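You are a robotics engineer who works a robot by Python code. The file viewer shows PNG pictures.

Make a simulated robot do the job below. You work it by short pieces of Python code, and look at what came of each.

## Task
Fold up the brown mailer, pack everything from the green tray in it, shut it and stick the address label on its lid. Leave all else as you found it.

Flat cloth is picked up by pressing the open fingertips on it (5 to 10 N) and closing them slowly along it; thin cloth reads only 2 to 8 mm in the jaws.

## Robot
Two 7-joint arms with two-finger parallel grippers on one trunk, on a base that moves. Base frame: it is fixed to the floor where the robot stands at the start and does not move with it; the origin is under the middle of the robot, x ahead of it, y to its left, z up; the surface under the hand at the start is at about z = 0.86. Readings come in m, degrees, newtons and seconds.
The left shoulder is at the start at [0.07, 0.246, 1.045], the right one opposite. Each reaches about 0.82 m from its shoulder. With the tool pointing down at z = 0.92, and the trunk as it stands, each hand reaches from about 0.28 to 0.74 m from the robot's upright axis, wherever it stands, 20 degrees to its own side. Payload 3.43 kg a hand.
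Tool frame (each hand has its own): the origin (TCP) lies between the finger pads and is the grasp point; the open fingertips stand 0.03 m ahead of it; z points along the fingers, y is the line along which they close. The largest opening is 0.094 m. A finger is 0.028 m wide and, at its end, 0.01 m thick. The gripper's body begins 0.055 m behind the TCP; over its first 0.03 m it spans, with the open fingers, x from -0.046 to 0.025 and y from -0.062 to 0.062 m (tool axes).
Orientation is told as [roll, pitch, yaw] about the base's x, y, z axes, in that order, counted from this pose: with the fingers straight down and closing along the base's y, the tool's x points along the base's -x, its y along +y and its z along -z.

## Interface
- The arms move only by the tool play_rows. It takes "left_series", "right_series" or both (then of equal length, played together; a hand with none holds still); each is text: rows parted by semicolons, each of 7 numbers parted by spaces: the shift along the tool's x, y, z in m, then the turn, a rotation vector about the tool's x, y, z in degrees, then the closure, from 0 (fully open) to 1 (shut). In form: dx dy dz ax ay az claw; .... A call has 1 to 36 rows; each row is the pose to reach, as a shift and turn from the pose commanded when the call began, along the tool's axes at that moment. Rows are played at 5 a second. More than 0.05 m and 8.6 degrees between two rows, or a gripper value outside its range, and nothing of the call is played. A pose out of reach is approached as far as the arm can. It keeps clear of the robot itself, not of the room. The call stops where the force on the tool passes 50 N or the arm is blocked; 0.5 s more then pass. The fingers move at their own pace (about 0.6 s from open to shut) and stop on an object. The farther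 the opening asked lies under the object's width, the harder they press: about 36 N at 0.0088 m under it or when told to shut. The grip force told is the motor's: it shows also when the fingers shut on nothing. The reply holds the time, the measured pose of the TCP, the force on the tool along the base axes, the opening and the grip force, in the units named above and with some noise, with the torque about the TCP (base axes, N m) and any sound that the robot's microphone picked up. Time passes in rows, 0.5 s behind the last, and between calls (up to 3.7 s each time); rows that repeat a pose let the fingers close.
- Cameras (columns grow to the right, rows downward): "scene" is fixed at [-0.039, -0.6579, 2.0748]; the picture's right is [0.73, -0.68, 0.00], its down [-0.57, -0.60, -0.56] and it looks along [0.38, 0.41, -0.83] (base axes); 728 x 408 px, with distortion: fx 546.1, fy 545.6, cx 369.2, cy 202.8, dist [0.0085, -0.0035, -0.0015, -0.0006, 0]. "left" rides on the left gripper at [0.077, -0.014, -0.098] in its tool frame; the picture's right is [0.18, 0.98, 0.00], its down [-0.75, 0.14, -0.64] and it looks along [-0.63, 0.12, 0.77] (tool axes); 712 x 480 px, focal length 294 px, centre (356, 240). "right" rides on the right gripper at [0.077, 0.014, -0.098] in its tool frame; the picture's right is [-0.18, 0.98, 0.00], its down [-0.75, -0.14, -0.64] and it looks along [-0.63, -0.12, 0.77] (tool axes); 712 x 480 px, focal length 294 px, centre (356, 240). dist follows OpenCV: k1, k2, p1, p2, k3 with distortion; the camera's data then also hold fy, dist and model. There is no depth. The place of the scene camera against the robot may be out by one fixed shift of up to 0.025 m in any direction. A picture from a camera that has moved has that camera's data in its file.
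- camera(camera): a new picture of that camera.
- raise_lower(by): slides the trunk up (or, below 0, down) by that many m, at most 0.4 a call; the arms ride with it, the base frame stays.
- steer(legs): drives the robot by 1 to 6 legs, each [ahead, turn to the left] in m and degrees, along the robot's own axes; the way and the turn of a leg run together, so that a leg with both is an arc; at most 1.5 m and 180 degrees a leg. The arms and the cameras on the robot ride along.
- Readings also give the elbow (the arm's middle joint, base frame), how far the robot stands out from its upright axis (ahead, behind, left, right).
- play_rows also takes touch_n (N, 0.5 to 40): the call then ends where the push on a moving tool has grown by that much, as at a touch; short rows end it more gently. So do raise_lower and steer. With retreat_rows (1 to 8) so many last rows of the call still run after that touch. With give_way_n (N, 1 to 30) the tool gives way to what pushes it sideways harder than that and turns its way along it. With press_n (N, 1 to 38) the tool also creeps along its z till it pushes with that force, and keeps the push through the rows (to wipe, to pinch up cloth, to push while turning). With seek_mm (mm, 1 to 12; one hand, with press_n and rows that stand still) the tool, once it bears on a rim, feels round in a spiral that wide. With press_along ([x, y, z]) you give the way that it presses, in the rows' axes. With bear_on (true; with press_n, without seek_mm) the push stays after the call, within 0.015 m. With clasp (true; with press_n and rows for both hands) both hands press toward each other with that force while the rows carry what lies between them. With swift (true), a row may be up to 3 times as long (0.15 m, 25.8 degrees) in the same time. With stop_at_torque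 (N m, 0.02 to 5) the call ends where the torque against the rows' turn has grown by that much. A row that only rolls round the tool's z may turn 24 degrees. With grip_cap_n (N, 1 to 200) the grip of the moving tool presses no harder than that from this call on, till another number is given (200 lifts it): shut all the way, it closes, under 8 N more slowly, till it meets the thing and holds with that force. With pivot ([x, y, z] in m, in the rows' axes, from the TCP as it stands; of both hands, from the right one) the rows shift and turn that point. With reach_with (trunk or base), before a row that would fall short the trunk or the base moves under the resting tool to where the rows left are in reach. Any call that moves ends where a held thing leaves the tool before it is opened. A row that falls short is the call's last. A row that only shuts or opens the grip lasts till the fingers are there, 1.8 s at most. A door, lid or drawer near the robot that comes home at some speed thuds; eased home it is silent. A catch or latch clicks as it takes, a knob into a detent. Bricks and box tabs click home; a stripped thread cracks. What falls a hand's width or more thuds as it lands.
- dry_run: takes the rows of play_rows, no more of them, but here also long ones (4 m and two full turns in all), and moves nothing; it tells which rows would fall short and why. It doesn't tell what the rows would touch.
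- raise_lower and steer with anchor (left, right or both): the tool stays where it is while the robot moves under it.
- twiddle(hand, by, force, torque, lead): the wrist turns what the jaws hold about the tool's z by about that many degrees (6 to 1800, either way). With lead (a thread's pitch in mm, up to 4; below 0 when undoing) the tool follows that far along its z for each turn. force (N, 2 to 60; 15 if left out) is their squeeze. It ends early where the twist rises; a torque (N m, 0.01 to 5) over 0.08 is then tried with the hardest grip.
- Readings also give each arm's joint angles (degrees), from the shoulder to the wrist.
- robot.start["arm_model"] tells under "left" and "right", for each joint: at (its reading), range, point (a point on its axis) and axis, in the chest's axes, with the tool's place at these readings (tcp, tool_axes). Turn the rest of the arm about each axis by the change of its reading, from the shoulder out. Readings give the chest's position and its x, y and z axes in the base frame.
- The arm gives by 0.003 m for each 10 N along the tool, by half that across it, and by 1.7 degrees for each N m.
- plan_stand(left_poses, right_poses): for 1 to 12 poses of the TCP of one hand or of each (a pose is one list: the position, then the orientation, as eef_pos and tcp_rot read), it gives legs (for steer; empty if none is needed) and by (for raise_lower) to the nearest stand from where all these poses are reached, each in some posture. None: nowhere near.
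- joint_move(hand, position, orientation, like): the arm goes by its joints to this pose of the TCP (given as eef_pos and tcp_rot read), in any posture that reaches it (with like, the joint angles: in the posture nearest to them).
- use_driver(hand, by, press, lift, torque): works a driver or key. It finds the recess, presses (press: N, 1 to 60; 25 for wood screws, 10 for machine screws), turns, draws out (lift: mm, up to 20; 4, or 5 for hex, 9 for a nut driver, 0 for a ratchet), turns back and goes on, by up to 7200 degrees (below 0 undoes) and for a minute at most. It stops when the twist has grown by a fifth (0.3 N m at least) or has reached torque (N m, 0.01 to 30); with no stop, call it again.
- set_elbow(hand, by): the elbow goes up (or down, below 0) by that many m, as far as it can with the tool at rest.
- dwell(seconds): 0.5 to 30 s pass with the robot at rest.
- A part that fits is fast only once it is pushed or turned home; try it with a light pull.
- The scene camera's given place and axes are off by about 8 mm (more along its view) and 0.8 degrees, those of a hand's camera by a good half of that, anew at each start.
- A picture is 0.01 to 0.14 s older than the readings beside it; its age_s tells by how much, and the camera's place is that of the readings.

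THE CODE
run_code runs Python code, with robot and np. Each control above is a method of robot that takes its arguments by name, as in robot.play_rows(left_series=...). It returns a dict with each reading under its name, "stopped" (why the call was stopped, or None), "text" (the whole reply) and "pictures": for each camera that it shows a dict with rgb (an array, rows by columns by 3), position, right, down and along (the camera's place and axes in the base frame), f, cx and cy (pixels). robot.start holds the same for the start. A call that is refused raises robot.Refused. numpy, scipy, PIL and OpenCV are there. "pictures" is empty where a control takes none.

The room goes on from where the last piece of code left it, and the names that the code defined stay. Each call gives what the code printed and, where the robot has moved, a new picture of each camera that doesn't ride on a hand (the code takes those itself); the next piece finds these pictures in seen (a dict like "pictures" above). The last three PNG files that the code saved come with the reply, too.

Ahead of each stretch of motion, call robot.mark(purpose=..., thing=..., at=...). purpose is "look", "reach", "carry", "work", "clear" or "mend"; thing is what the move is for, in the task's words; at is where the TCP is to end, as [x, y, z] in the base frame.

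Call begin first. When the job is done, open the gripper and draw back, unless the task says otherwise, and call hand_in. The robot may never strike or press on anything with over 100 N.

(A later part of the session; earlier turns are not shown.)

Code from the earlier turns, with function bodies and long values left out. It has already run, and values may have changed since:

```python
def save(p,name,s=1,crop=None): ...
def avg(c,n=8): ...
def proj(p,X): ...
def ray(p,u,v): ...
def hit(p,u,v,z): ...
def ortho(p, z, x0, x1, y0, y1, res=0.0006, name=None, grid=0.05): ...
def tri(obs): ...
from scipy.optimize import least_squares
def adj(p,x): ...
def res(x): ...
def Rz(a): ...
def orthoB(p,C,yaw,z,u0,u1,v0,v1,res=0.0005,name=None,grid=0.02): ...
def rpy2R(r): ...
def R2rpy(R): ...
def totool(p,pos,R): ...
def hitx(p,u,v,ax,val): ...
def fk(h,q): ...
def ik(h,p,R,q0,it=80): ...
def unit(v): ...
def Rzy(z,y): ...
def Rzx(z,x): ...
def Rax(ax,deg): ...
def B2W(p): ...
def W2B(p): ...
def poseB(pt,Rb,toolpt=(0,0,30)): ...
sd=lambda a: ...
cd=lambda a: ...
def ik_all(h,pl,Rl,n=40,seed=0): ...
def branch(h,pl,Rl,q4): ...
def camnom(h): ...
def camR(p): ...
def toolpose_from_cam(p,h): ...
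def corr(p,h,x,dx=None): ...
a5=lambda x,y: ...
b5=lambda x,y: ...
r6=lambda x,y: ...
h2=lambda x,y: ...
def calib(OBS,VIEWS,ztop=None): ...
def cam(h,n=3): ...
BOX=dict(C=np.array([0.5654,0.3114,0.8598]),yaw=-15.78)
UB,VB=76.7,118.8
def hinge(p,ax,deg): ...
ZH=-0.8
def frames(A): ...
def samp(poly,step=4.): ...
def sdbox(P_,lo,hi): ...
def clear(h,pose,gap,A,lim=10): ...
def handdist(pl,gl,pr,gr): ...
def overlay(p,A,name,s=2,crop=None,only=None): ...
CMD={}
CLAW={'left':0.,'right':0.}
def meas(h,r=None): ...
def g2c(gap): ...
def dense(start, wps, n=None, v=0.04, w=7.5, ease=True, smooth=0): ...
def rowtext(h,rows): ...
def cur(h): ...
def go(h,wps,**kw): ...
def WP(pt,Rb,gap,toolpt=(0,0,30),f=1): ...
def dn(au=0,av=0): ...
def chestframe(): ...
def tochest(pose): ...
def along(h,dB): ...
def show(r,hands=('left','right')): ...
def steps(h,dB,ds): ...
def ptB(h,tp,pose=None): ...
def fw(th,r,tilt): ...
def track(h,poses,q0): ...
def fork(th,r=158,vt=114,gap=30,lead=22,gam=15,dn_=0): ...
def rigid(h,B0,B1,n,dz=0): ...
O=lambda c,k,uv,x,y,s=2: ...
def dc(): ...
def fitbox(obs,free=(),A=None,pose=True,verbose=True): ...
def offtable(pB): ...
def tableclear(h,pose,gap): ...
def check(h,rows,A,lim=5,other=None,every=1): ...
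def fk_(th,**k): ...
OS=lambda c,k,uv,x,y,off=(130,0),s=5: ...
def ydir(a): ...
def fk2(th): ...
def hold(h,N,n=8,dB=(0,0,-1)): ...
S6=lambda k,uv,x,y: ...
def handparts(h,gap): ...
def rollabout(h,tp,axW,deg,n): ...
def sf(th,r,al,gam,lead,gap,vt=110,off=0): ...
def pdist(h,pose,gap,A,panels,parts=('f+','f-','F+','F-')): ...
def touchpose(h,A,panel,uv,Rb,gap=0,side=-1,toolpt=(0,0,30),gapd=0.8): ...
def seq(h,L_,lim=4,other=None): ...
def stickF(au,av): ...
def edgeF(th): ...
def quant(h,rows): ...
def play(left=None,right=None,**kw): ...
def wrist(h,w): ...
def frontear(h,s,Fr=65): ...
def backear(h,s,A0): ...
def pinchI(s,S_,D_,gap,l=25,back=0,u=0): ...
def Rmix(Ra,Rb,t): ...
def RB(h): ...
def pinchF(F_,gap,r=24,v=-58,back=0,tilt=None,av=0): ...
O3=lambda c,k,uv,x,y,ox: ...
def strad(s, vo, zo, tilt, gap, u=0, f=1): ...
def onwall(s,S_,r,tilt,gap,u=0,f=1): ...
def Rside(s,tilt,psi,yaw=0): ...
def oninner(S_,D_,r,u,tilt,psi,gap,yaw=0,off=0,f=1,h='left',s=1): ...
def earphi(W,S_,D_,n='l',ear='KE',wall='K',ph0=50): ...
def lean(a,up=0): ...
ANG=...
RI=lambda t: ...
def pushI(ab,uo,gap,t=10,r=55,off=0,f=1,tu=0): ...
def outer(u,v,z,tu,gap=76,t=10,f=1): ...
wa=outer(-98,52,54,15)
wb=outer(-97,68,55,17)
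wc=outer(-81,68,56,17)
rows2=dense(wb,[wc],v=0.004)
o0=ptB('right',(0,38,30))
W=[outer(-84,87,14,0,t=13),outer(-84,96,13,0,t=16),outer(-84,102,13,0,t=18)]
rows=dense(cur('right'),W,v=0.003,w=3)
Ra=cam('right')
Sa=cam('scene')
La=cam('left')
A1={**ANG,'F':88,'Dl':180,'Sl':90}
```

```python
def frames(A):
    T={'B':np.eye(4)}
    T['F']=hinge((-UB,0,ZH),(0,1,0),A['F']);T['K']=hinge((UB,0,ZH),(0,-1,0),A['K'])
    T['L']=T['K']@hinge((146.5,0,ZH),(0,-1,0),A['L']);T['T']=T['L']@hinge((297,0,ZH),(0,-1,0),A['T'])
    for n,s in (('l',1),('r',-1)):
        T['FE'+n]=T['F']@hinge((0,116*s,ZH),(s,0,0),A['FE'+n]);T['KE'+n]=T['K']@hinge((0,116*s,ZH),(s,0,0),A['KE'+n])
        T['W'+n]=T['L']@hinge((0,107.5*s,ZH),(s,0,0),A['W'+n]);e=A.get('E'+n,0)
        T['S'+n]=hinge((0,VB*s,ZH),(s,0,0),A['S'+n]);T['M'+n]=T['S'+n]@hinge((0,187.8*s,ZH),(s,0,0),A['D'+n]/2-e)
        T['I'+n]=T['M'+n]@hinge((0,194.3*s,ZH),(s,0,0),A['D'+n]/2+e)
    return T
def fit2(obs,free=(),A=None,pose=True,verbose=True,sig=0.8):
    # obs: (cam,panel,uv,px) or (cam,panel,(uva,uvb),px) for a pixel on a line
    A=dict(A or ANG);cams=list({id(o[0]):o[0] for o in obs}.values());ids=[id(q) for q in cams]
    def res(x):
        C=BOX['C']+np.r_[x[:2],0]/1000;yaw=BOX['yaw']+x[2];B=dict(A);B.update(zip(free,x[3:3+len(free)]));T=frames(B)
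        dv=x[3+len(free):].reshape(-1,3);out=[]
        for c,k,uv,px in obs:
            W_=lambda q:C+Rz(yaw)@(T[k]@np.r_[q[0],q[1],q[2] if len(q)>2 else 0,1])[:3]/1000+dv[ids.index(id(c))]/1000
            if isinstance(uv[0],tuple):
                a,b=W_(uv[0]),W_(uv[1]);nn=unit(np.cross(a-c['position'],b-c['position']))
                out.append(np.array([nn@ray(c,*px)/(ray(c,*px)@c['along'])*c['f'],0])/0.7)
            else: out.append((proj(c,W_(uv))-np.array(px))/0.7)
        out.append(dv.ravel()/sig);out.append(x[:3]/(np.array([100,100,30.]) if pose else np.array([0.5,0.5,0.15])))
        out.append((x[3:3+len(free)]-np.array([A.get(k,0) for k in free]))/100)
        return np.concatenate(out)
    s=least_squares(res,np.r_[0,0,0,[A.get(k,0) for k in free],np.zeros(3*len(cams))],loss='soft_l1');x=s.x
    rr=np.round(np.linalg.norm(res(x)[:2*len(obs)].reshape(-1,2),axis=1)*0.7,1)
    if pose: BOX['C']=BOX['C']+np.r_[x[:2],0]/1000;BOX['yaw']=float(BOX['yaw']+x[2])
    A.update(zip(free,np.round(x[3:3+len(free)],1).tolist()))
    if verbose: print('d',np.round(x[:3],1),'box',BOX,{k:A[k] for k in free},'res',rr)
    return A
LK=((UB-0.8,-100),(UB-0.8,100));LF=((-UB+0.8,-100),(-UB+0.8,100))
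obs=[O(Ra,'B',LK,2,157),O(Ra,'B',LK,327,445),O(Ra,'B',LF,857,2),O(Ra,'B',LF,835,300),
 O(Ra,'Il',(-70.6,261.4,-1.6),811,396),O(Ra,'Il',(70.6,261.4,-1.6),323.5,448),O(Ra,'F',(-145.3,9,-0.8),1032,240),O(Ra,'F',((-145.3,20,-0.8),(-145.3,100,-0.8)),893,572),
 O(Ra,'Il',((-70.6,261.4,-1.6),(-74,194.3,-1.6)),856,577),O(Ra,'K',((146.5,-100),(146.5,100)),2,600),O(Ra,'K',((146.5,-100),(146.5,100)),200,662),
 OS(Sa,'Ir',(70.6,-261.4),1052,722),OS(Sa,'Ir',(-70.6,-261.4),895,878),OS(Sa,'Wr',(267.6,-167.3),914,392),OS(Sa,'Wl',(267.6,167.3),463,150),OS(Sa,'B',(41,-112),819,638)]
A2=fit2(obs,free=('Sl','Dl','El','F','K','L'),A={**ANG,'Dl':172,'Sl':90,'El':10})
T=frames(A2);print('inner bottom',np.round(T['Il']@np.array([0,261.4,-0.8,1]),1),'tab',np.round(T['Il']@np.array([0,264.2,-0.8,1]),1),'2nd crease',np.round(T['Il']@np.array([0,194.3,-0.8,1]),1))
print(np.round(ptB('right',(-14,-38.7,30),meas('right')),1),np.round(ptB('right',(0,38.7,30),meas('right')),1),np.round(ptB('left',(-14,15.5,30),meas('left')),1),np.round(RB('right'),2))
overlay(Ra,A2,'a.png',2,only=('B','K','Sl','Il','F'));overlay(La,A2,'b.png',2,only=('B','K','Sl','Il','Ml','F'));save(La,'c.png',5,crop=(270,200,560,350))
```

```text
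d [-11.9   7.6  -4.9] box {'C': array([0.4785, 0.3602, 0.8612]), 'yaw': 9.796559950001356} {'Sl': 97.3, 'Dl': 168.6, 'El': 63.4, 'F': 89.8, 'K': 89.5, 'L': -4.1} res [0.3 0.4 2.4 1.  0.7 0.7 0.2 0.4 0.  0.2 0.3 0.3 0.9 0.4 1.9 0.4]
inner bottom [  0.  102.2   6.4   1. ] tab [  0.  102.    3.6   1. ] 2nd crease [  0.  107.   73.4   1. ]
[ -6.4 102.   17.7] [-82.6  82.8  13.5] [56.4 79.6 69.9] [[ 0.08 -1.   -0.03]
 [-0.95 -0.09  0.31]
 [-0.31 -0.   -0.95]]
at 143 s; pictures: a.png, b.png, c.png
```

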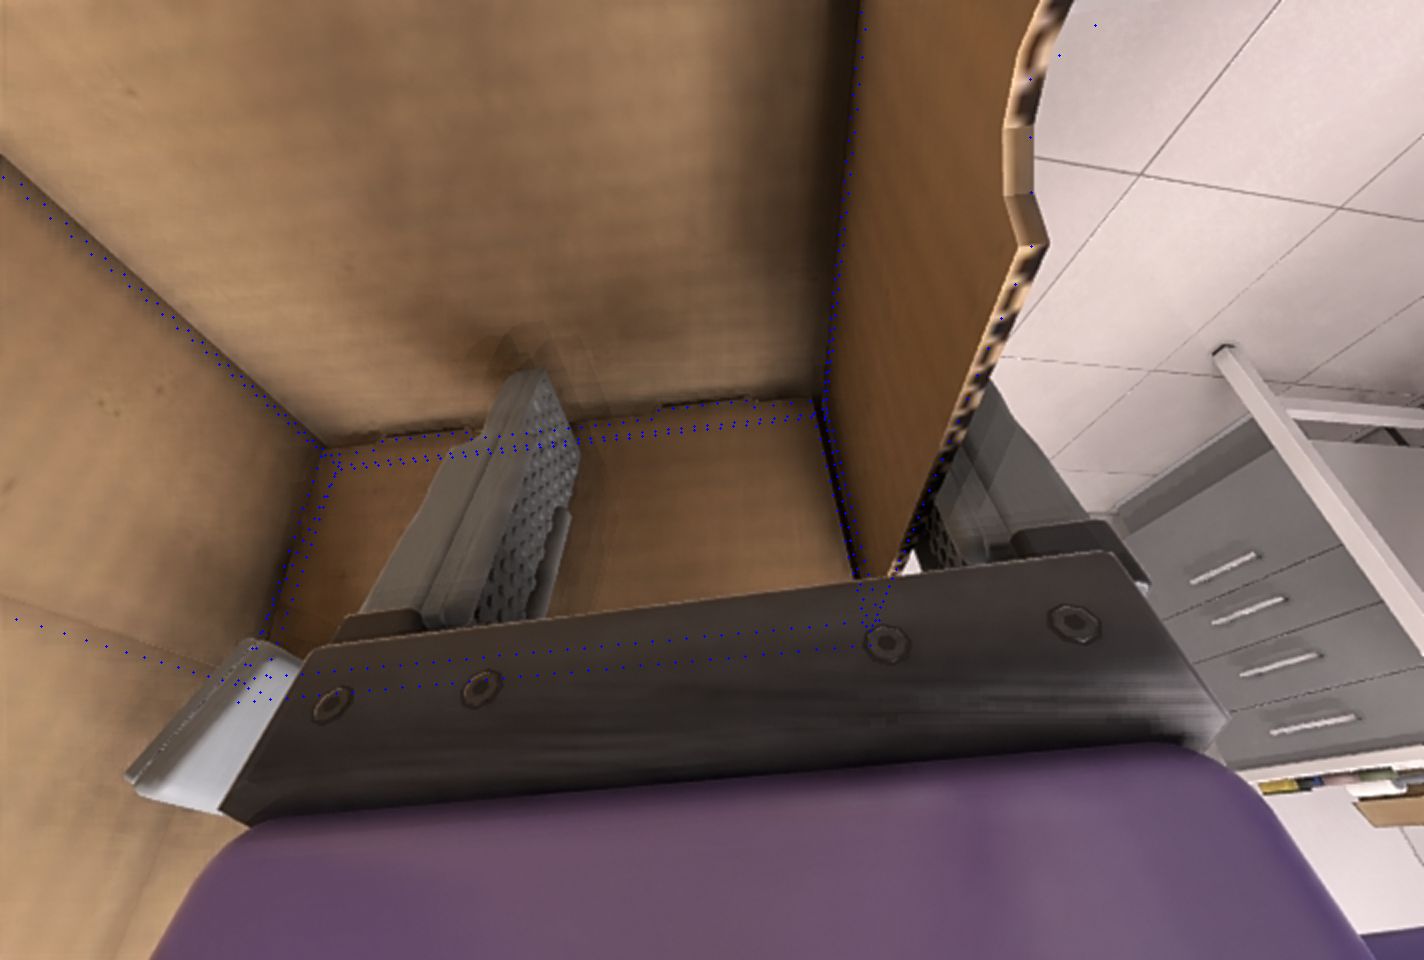

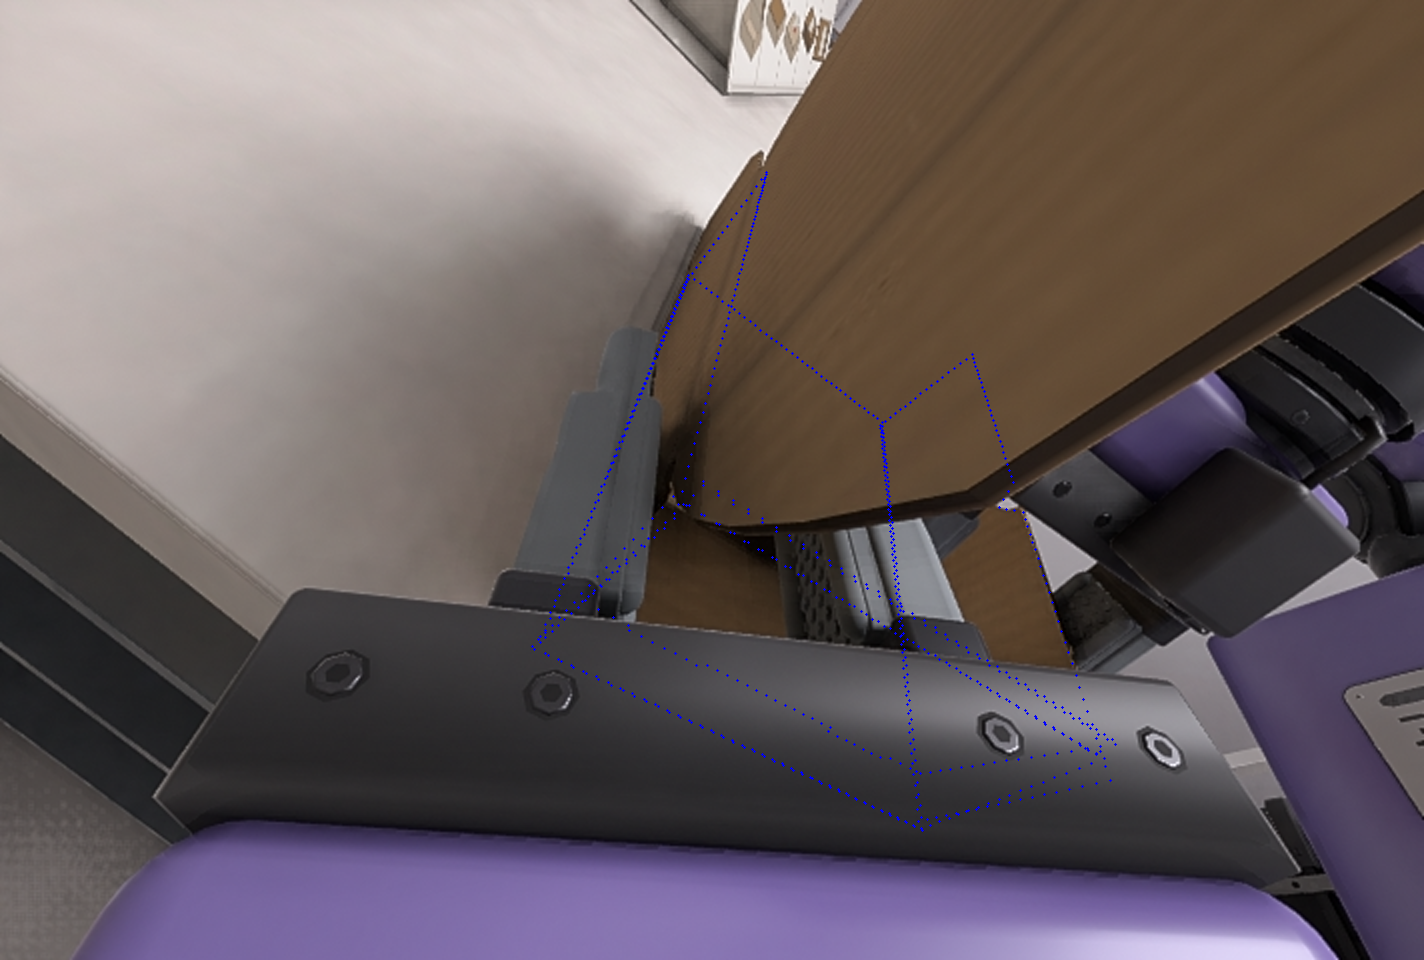

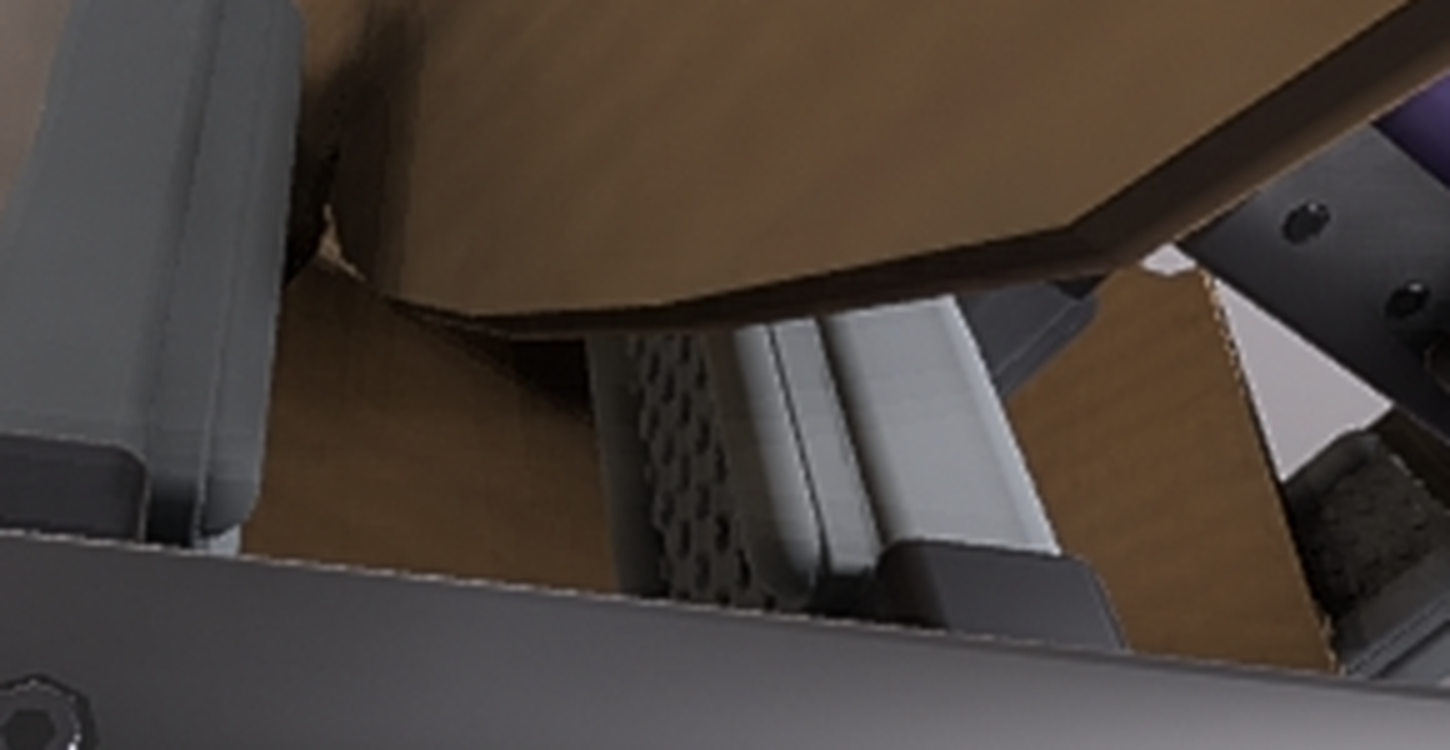

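```python
ANG.update(A2);ANG.update(El=0,Sl=96,Dl=170)
robot.mark(purpose='work',thing='left inner wall tabs of the brown mailer',at=CMD['left'][0].round(4).tolist())
r=hold('left',10,n=3)
p,R,c=cur('right');piv=p+R@(np.array([12,38,-31.])/1000);AXU=Rz(BOX['yaw'])@np.array([1.,0,0]);AXV=Rz(BOX['yaw'])@np.array([0,1.,0])
rows=[]
for s in np.linspace(0,1,8)[1:]:
    Q=Rz(5*s)@Rax(AXU,5*s);rows.append((piv+Q@(p-piv)+AXV*0.001*s,Q@R,c))
print(np.round(ptB('right',(-14,-38.7,30)),1),np.round(ptB('right',(-14,-38.7,30),rows[-1]),1),clear('right',rows[-1][:2],77,ANG,10))
robot.mark(purpose='work',thing='left inner wall tabs of the brown mailer',at=rows[-1][0].round(4).tolist())
r=play(right=rows,touch_n=14)
print(np.round(ptB('right',(-14,-38,30),meas('right')),1),np.round(ptB('left',(-14,15.5,30),meas('left')),1))
Ra=cam('right');Sa=cam('scene');La=cam('left')
A1={**ANG,'Dl':180}
overlay(Ra,A1,'a.png',2,only=('B','K','Sl','Il','F'));overlay(Sa,A1,'b.png',5,crop=(130,0,370,180));save(Ra,'c.png',4,crop=(150,150,480,320))
```

```text
t 144.1 stopped: None
  >> left_mean force: [6.74, 1.19, 14.35]
  >> left_still pressing with: 10
  >> right_mean force: [-8.53, -7.79, 4.43]
  >> stops so far: 1, the hardest at 82 N
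  left tipB [76.5 80.5 75.7] [ 71.8  63.7 178.9] F_B [ 6.4  0.9 10.4] T [0.01, 0.2, 0.06] gap 0.0318 4.5 q [101, 34, 57, 72, 41, -62, 111]
  right tipB [-44.   85.5  14.4] [  0.1 -17.6 104.5] F_B [-9.7 -6.   3.6] T [-0.04, -0.11, -0.25] gap 0.0779 5.2 q [123, 13, 54, 88, -23, -65, -25]
[ -6.8 104.7  17.3] [-11.8 116.   21.9] [(-3.8, 'f-', 'Il'), (-2.5, 'F-', 'Il'), (-0.6, 'f-', 'FEl'), (-0.3, 'f-', 'Sl'), (0.6, 'F+', 'F'), (4.3, 'F-', 'Ml'), (4.9, 'f+', 'F'), (5.8, 'F-', 'Sl'), (6.6, 'f-', 'KEl'), (8.1, 'F-', 'KEl'), (9.6, 'F-', 'FEl')]
t 145.9 stopped: None
  >> left_still pressing with: 10
  >> stops so far: 1, the hardest at 82 N
  left tipB [76.3 83.6 75.4] [ 71.6  63.9 178.4] F_B [ 5.9  6.5 10.2] T [0.06, 0.06, -0.03] gap 0.0318 3.9 q [101, 34, 57, 72, 41, -63, 111]
  right tipB [-44.4  92.5  15.6] [ -0.1 -21.5 108.1] F_B [ -6.5 -10.2   2.1] T [-0.56, -0.15, -1.01] gap 0.0776 4.9 q [121, 15, 57, 88, -23, -64, -31]
  err right [ 2.8 -3.5 -0.7] [-1.42 -0.13 -1.66]
[ -8.8 110.9  20.3] [56.8 83.1 68.9]
at 146 s; pictures: scene, a.png, b.png, c.png
```

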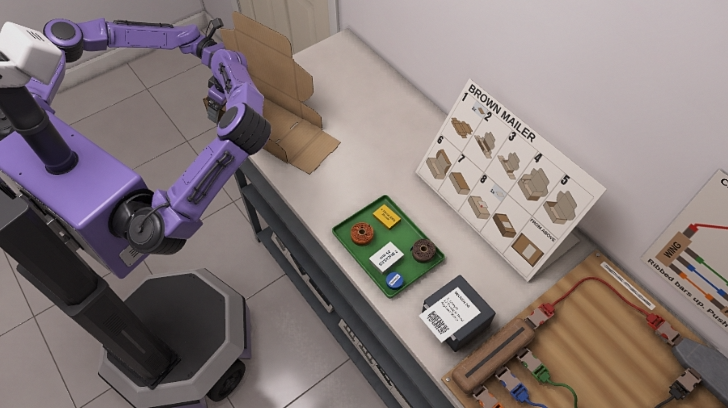

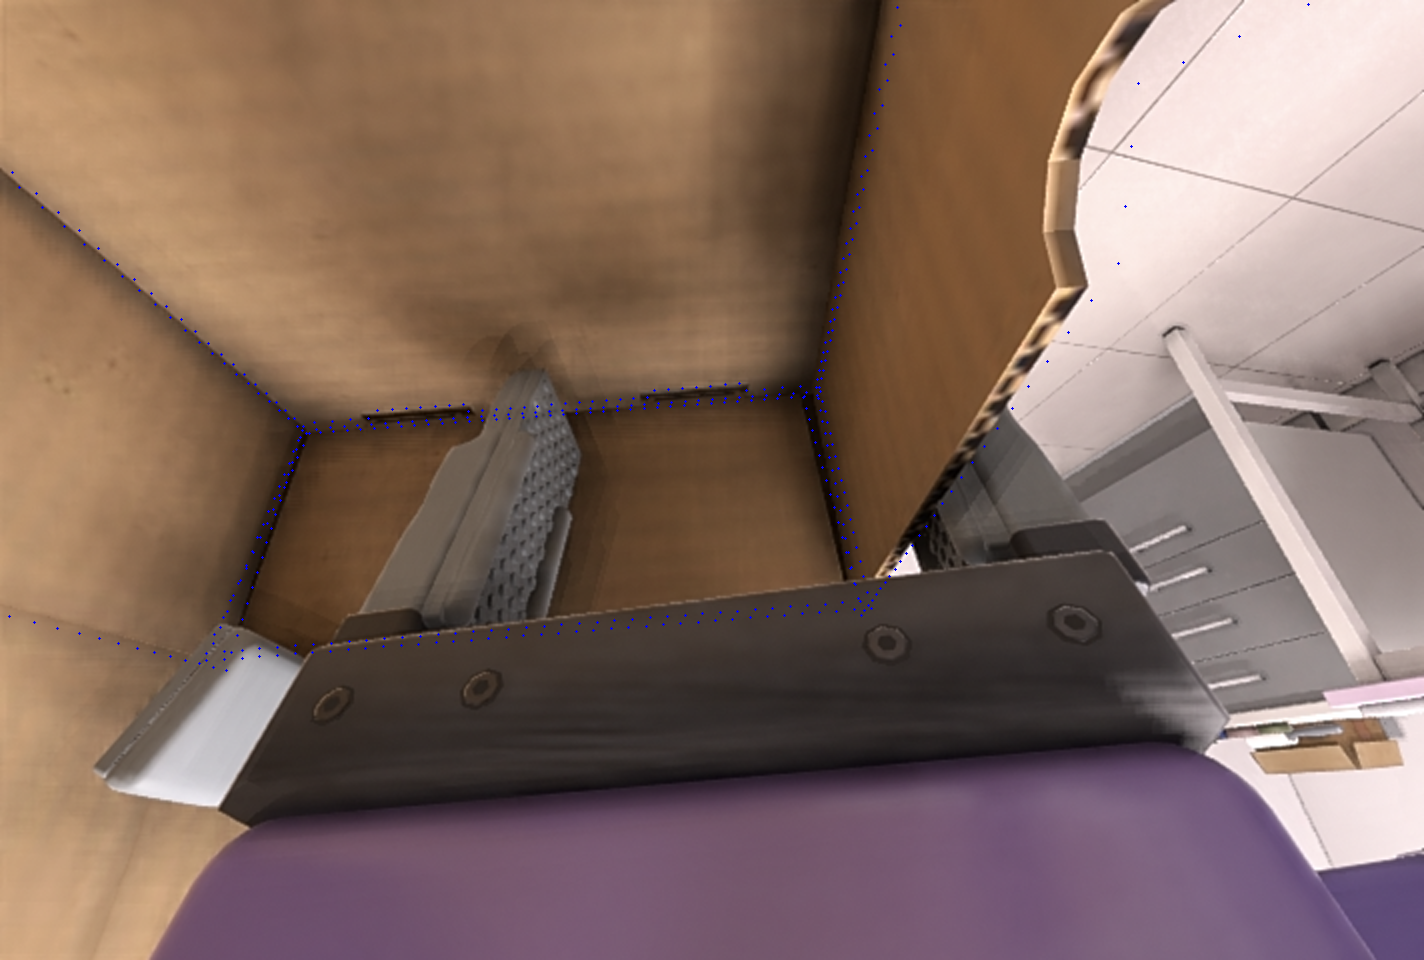

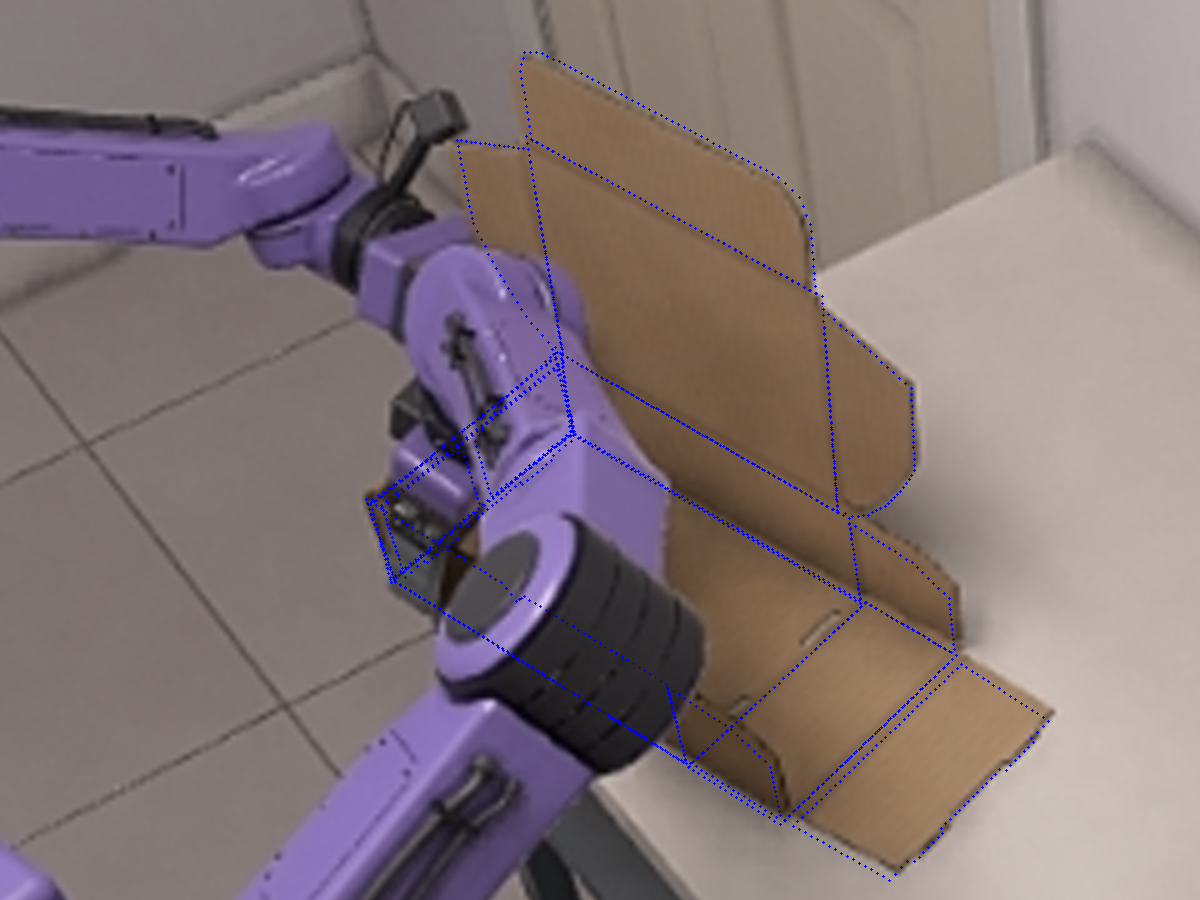

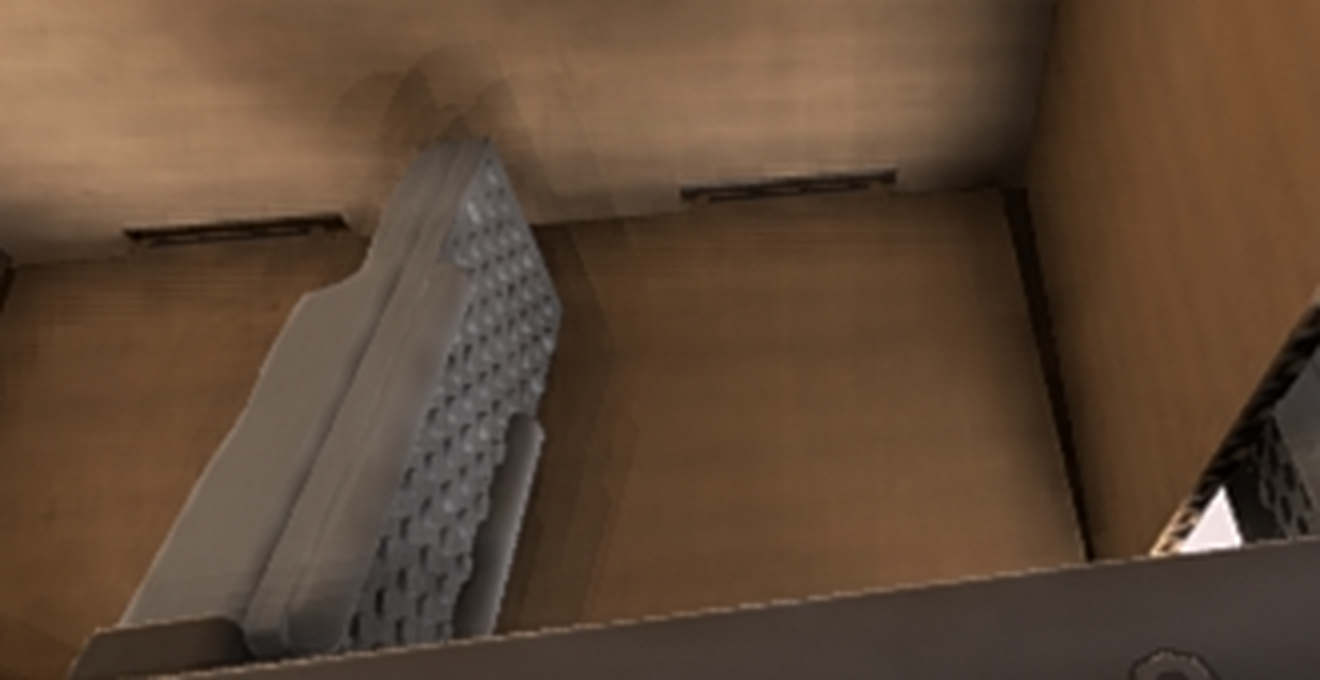

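```python
print(r['text'][-300:])
robot.mark(purpose='work',thing='left inner wall tabs of the brown mailer',at=CMD['left'][0].round(4).tolist())
r=hold('left',26,n=5)
print(r['text'][-400:])
print(np.round(ptB('right',(-14,-38,30),meas('right')),1),np.round(ptB('left',(-14,15.5,30),meas('left')),1))
Rb_=cam('right');save(Rb_,'a.png',8,crop=(170,180,410,240));save(Ra,'b.png',8,crop=(170,180,410,240))
```

```text
runk travel left (down, up): [-0.626, 0.214]
robot x, y, heading: [-0.0674, 0.3165, 10.2]
stands out: [0.681, 0.272, 0.466, 0.373]
chest position: [-0.0697, 0.3133, 1.0475]
chest axes: [[0.9841, 0.1778, 0.0013], [-0.1778, 0.9841, 0.0007], [-0.0012, -0.0009, 1.0]]
stops so far: 1, the hardest at 82 N
t 147.3 stopped: None
  >> left_mean force: [3.21, 5.88, 19.66]
  >> left_still pressing with: 26
  >> right_mean force: [-0.65, -10.01, -0.93]
  >> stops so far: 1, the hardest at 82 N
  left tipB [75.8 83.  73.5] [ 72.6  63.8 179.1] F_B [ 4.9  3.8 23.2] T [-0.04, 0.41, -0.1] gap 0.0317 3.4 q [101, 34, 58, 71, 42, -63, 111]
  right tipB [-43.4  92.2  15.6] [ -0.1 -21.9 108.7] F_B [ -2.3 -10.4  -2.2] T [-0.43, 0.03, -0.57] gap 0.0765 1.6 q [120, 15, 57, 87, -23, -64, -31]
ight_elbow: [0.3027, 0.0812, 1.179]
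left joints allow a turn about the tool's z of: [330.0, -70.0]
trunk travel left (down, up): [-0.626, 0.214]
robot x, y, heading: [-0.0674, 0.3165, 10.2]
stands out: [0.682, 0.272, 0.465, 0.373]
chest position: [-0.0704, 0.3124, 1.0473]
chest axes: [[0.9841, 0.1777, 0.0021], [-0.1777, 0.9841, 0.0011], [-0.0018, -0.0014, 1.0]]
stops so far: 1, the hardest at 82 N
[ -8.6 111.5  19.6] [55.7 82.2 66.9]
at 148 s; pictures: scene, a.png, b.png
```

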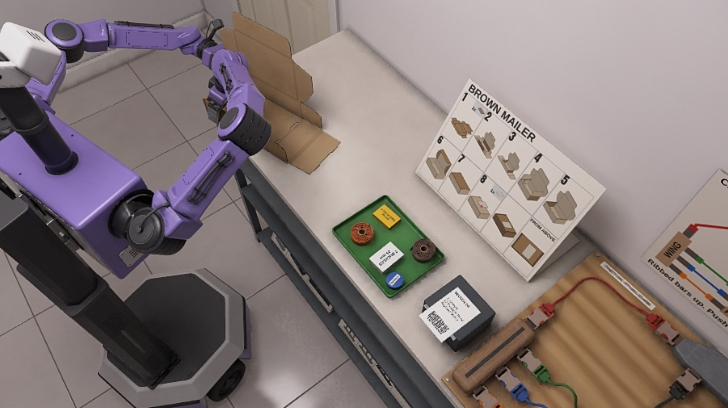

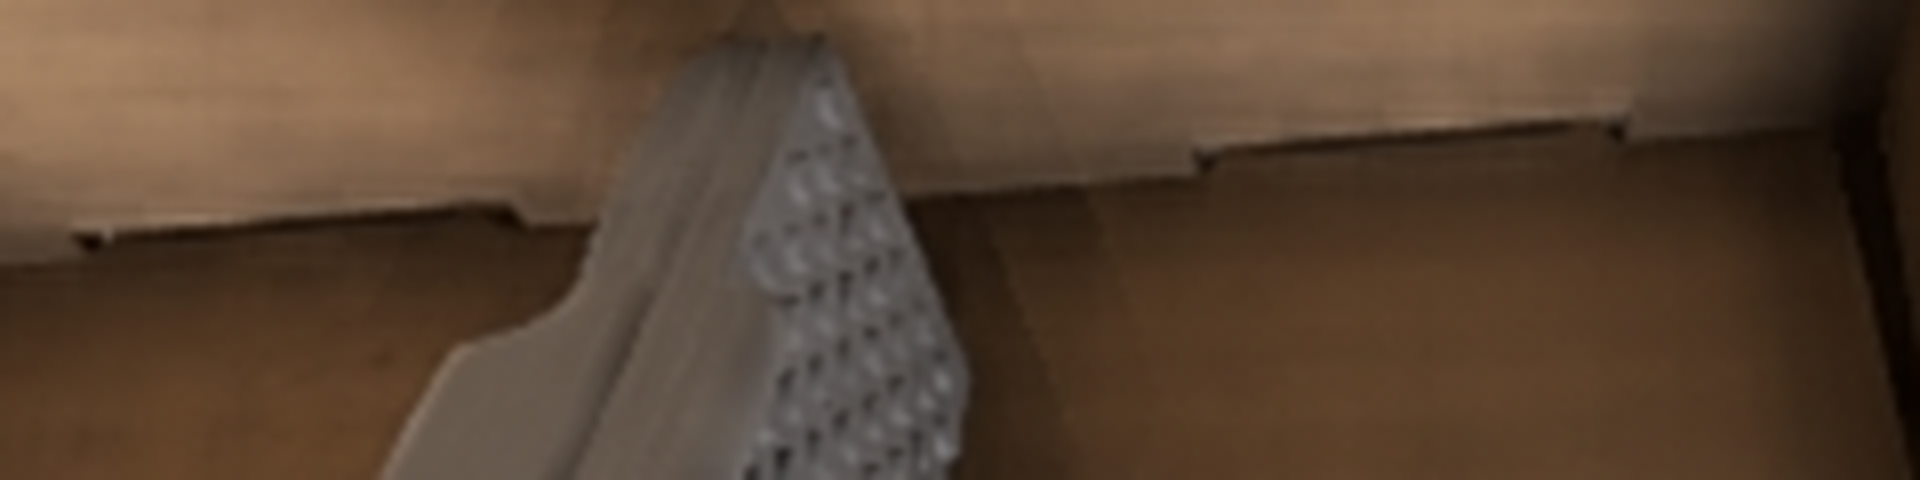

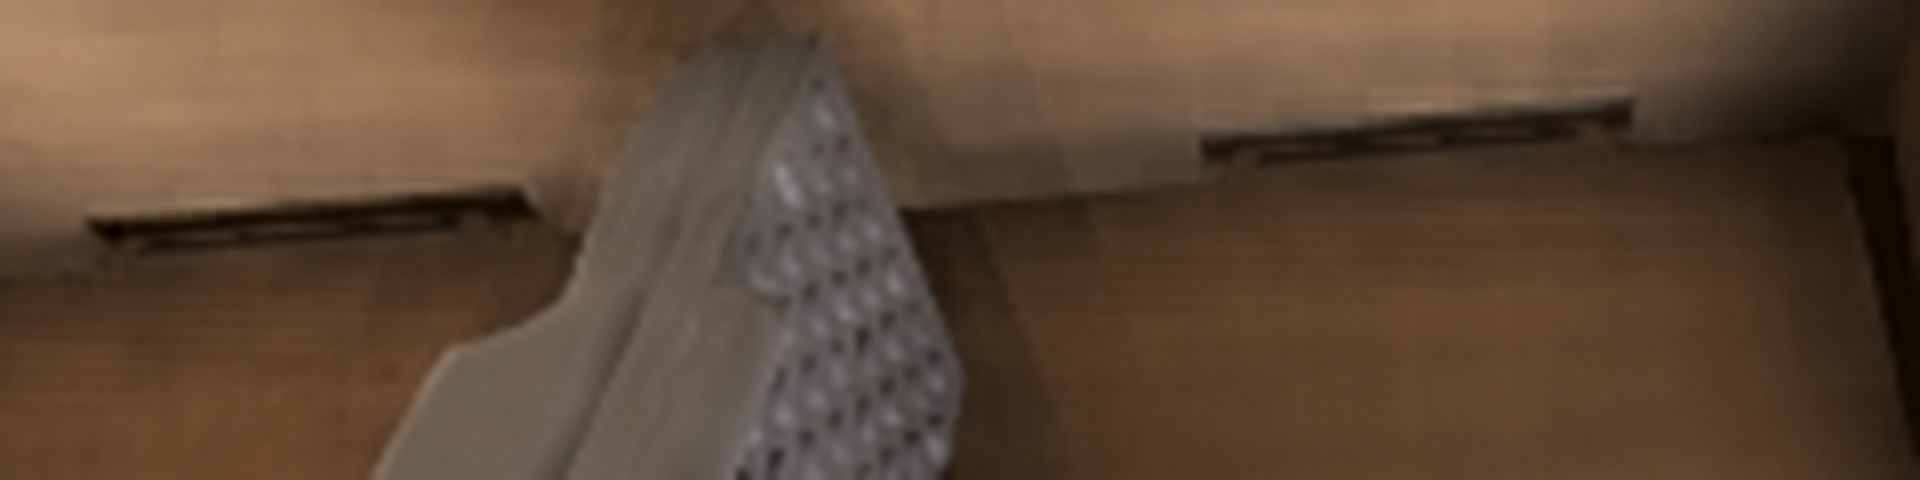

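```python
print(r['text']);print([k for k in r.keys()])
Rc_=cam('right');save(Rc_,'a.png',8,crop=(170,180,410,240));save(Rc_,'b.png',2)
print(np.round(ptB('left',(-14,15.5,30),meas('left')),1))
```

```text
time: 147.3
left_eef_pos: [0.5314, 0.4836, 0.9387]
left_tcp_rot: [72.6, 63.8, 179.1]
left_ft_force: [4.2, 4.6, 23.2]
left_mean force: [3.21, 5.88, 19.66]
left_still pressing with: 26
left_wrist_torque: [-0.04, 0.41, -0.1]
left_finger_gap: 0.0317
left_grasp_force: 3.4
left_joint angles: [100.6, 33.9, 57.5, 71.0, 41.6, -63.3, 111.3]
left_elbow: [0.1786, 0.752, 1.0735]
right_eef_pos: [0.4235, 0.433, 0.9046]
right_tcp_rot: [-0.1, -21.9, 108.7]
right_ft_force: [-0.5, -10.6, -2.2]
right_mean force: [-0.65, -10.01, -0.93]
right_wrist_torque: [-0.43, 0.03, -0.57]
right_finger_gap: 0.0765
right_grasp_force: 1.6
right_joint angles: [120.5, 15.0, 56.8, 87.4, -22.8, -64.0, -31.4]
right_elbow: [0.3027, 0.0812, 1.179]
left joints allow a turn about the tool's z of: [330.0, -70.0]
trunk travel left (down, up): [-0.626, 0.214]
robot x, y, heading: [-0.0674, 0.3165, 10.2]
stands out: [0.682, 0.272, 0.465, 0.373]
chest position: [-0.0704, 0.3124, 1.0473]
chest axes: [[0.9841, 0.1777, 0.0021], [-0.1777, 0.9841, 0.0011], [-0.0018, -0.0014, 1.0]]
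stops so far: 1, the hardest at 82 N
['stopped', 'text', 'time', 'left_eef_pos', 'left_tcp_rot', 'left_ft_force', 'left_mean force', 'left_still pressing with', 'left_wrist_torque', 'left_finger_gap', 'left_grasp_force', 'left_joint angles', 'left_elbow', 'right_eef_pos', 'right_tcp_rot', 'right_ft_force', 'right_mean force', 'right_wrist_torque', 'right_finger_gap', 'right_grasp_force', 'right_joint angles', 'right_elbow', "left joints allow a turn about the tool's z of", 'trunk travel left (down, up)', 'robot x, y, heading', 'stands out', 'chest position', 'chest axes', 'stops so far', 'pictures']
[55.7 82.2 66.9]
at 148 s; pictures: a.png, b.png
```

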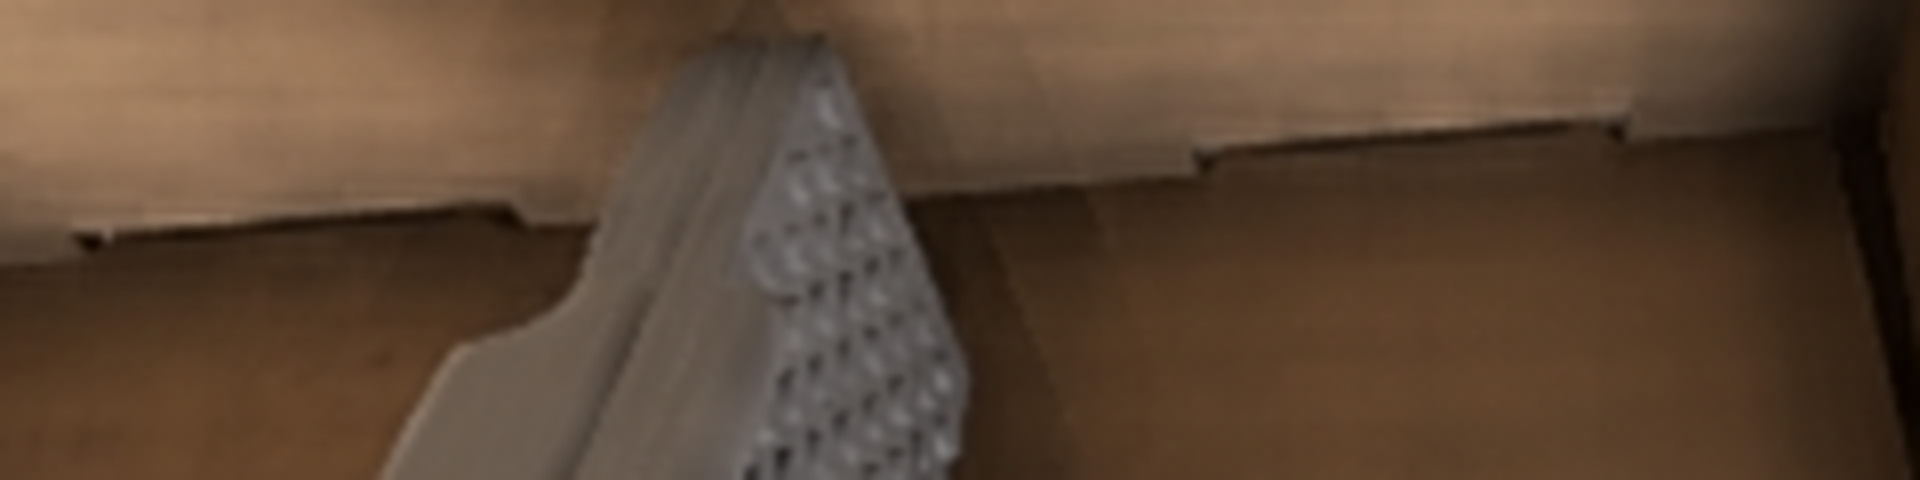

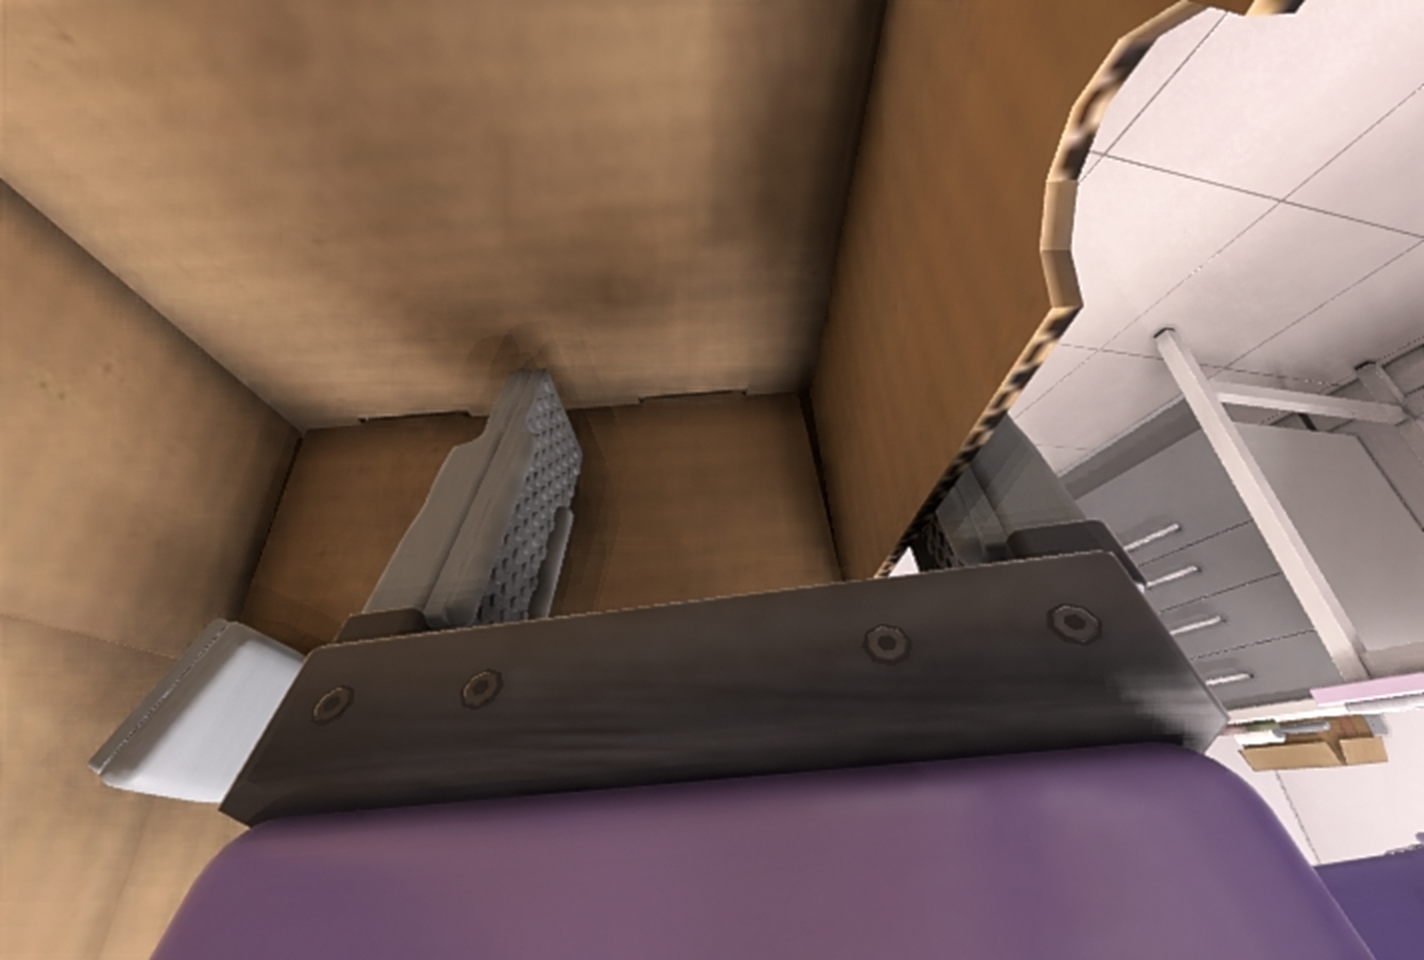

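```python
r=hold('left',36,n=5)
print([k for k in r.keys() if 'sound' in k or 'mic' in k])
print(np.round(ptB('right',(-14,-38,30),meas('right')),1),np.round(ptB('left',(-14,15.5,30),meas('left')),1))
Rb_=cam('right');save(Rb_,'a.png',8,crop=(170,180,410,240))
```

```text
t 148.7 stopped: None
  >> left_mean force: [3.31, 4.36, 31.16]
  >> left_still pressing with: 36
  >> right_mean force: [1.74, -9.28, -3.72]
  >> stops so far: 1, the hardest at 82 N
  left tipB [76.6 82.9 71.7] [ 73.2  63.3 179.7] F_B [ 4.3  4.3 33.8] T [-0.07, 0.64, -0.15] gap 0.0323 4.8 q [100, 34, 58, 70, 42, -64, 111]
  right tipB [-44.   92.4  15.3] [  0.  -22.  108.8] F_B [ 0.  -9.1 -3.1] T [-0.38, 0.03, -0.49] gap 0.0764 0.4 q [120, 15, 57, 87, -23, -64, -32]
[]
[ -9.1 111.3  19.3] [56.7 82.1 65.5]
at 149 s; pictures: scene, a.png
```

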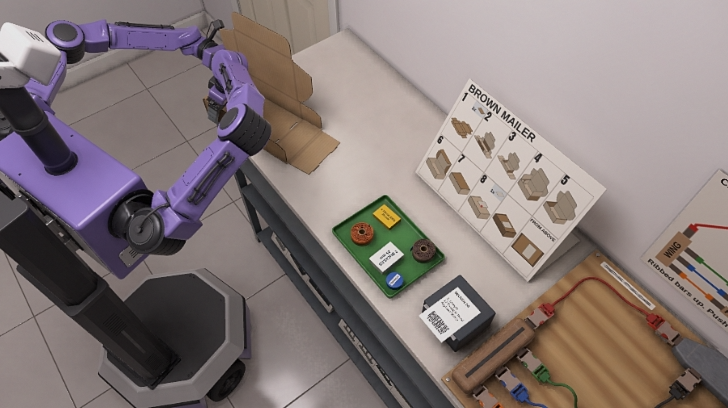

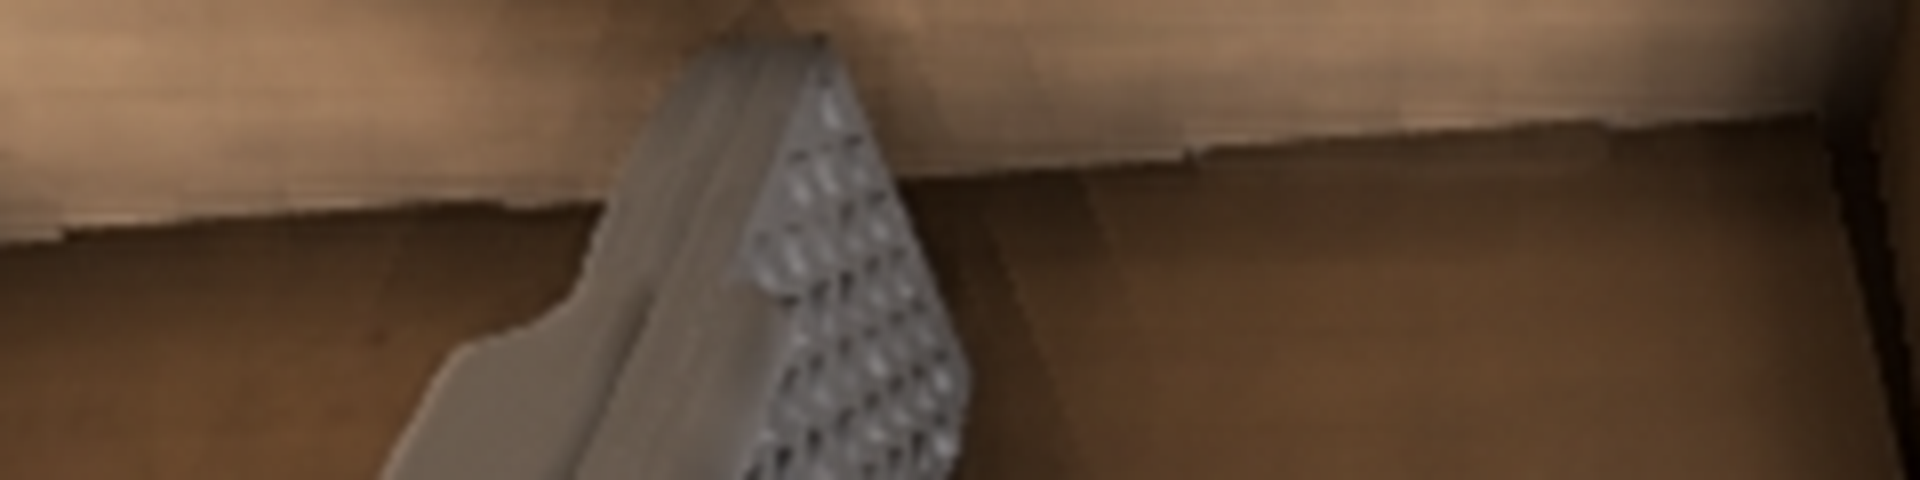

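```python
w=outer(-87,76,17,0,t=18)
print(np.round(ptB('right',(-14,-38,30),w),1))
rows=dense(cur('right'),[w],n=4)
robot.mark(purpose='clear',thing='left inner wall of the brown mailer',at=rows[-1][0].round(4).tolist())
r=play(right=rows)
r=hold('left',3,n=5)
print(np.round(ptB('left',(-14,15.5,30),meas('left')),1))
Rb_=cam('right');save(Rb_,'a.png',8,crop=(170,195,410,255));save(Rb_,'b.png',2)
```

```text
[-11.   89.3  21.3]
t 150.8 stopped: None
  >> left_still pressing with: 36
  >> stops so far: 1, the hardest at 82 N
  left tipB [76.5 83.  71.6] [  73.4   63.3 -180. ] F_B [ 7.   1.  35.7] T [-0.04, 0.72, -0.08] gap 0.0322 5.0 q [100, 34, 58, 70, 42, -64, 111]
  right tipB [-45.4  76.9  18.6] [  0.  -17.7  99.7] F_B [ 0.5 -0.5 -0.5] T [-0.01, 0.02, 0.0] gap 0.0762 0.1 q [126, 14, 52, 91, -23, -62, -22]
  err right [2.5 0.9 0.3] [-0.3  -0.03 -0.14]
t 151.9 stopped: None
  >> left_mean force: [4.16, 2.25, 14.93]
  >> left_still pressing with: 3
  >> right_mean force: [-2.75, -0.92, 1.04]
  >> stops so far: 1, the hardest at 82 N
  left tipB [75.1 82.3 70.9] [ 71.8  63.7 178.4] F_B [3.3 1.7 3.2] T [-0.02, 0.07, -0.06] gap 0.0311 2.2 q [101, 34, 57, 72, 41, -63, 111]
  right tipB [-46.   76.9  16.6] [  0.1 -17.7  99.7] F_B [-3.9 -1.7  0.9] T [0.02, -0.01, 0.04] gap 0.0769 1.8 q [126, 14, 52, 91, -23, -62, -22]
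[55.9 82.  65.2]
at 152 s; pictures: scene, a.png, b.png
```

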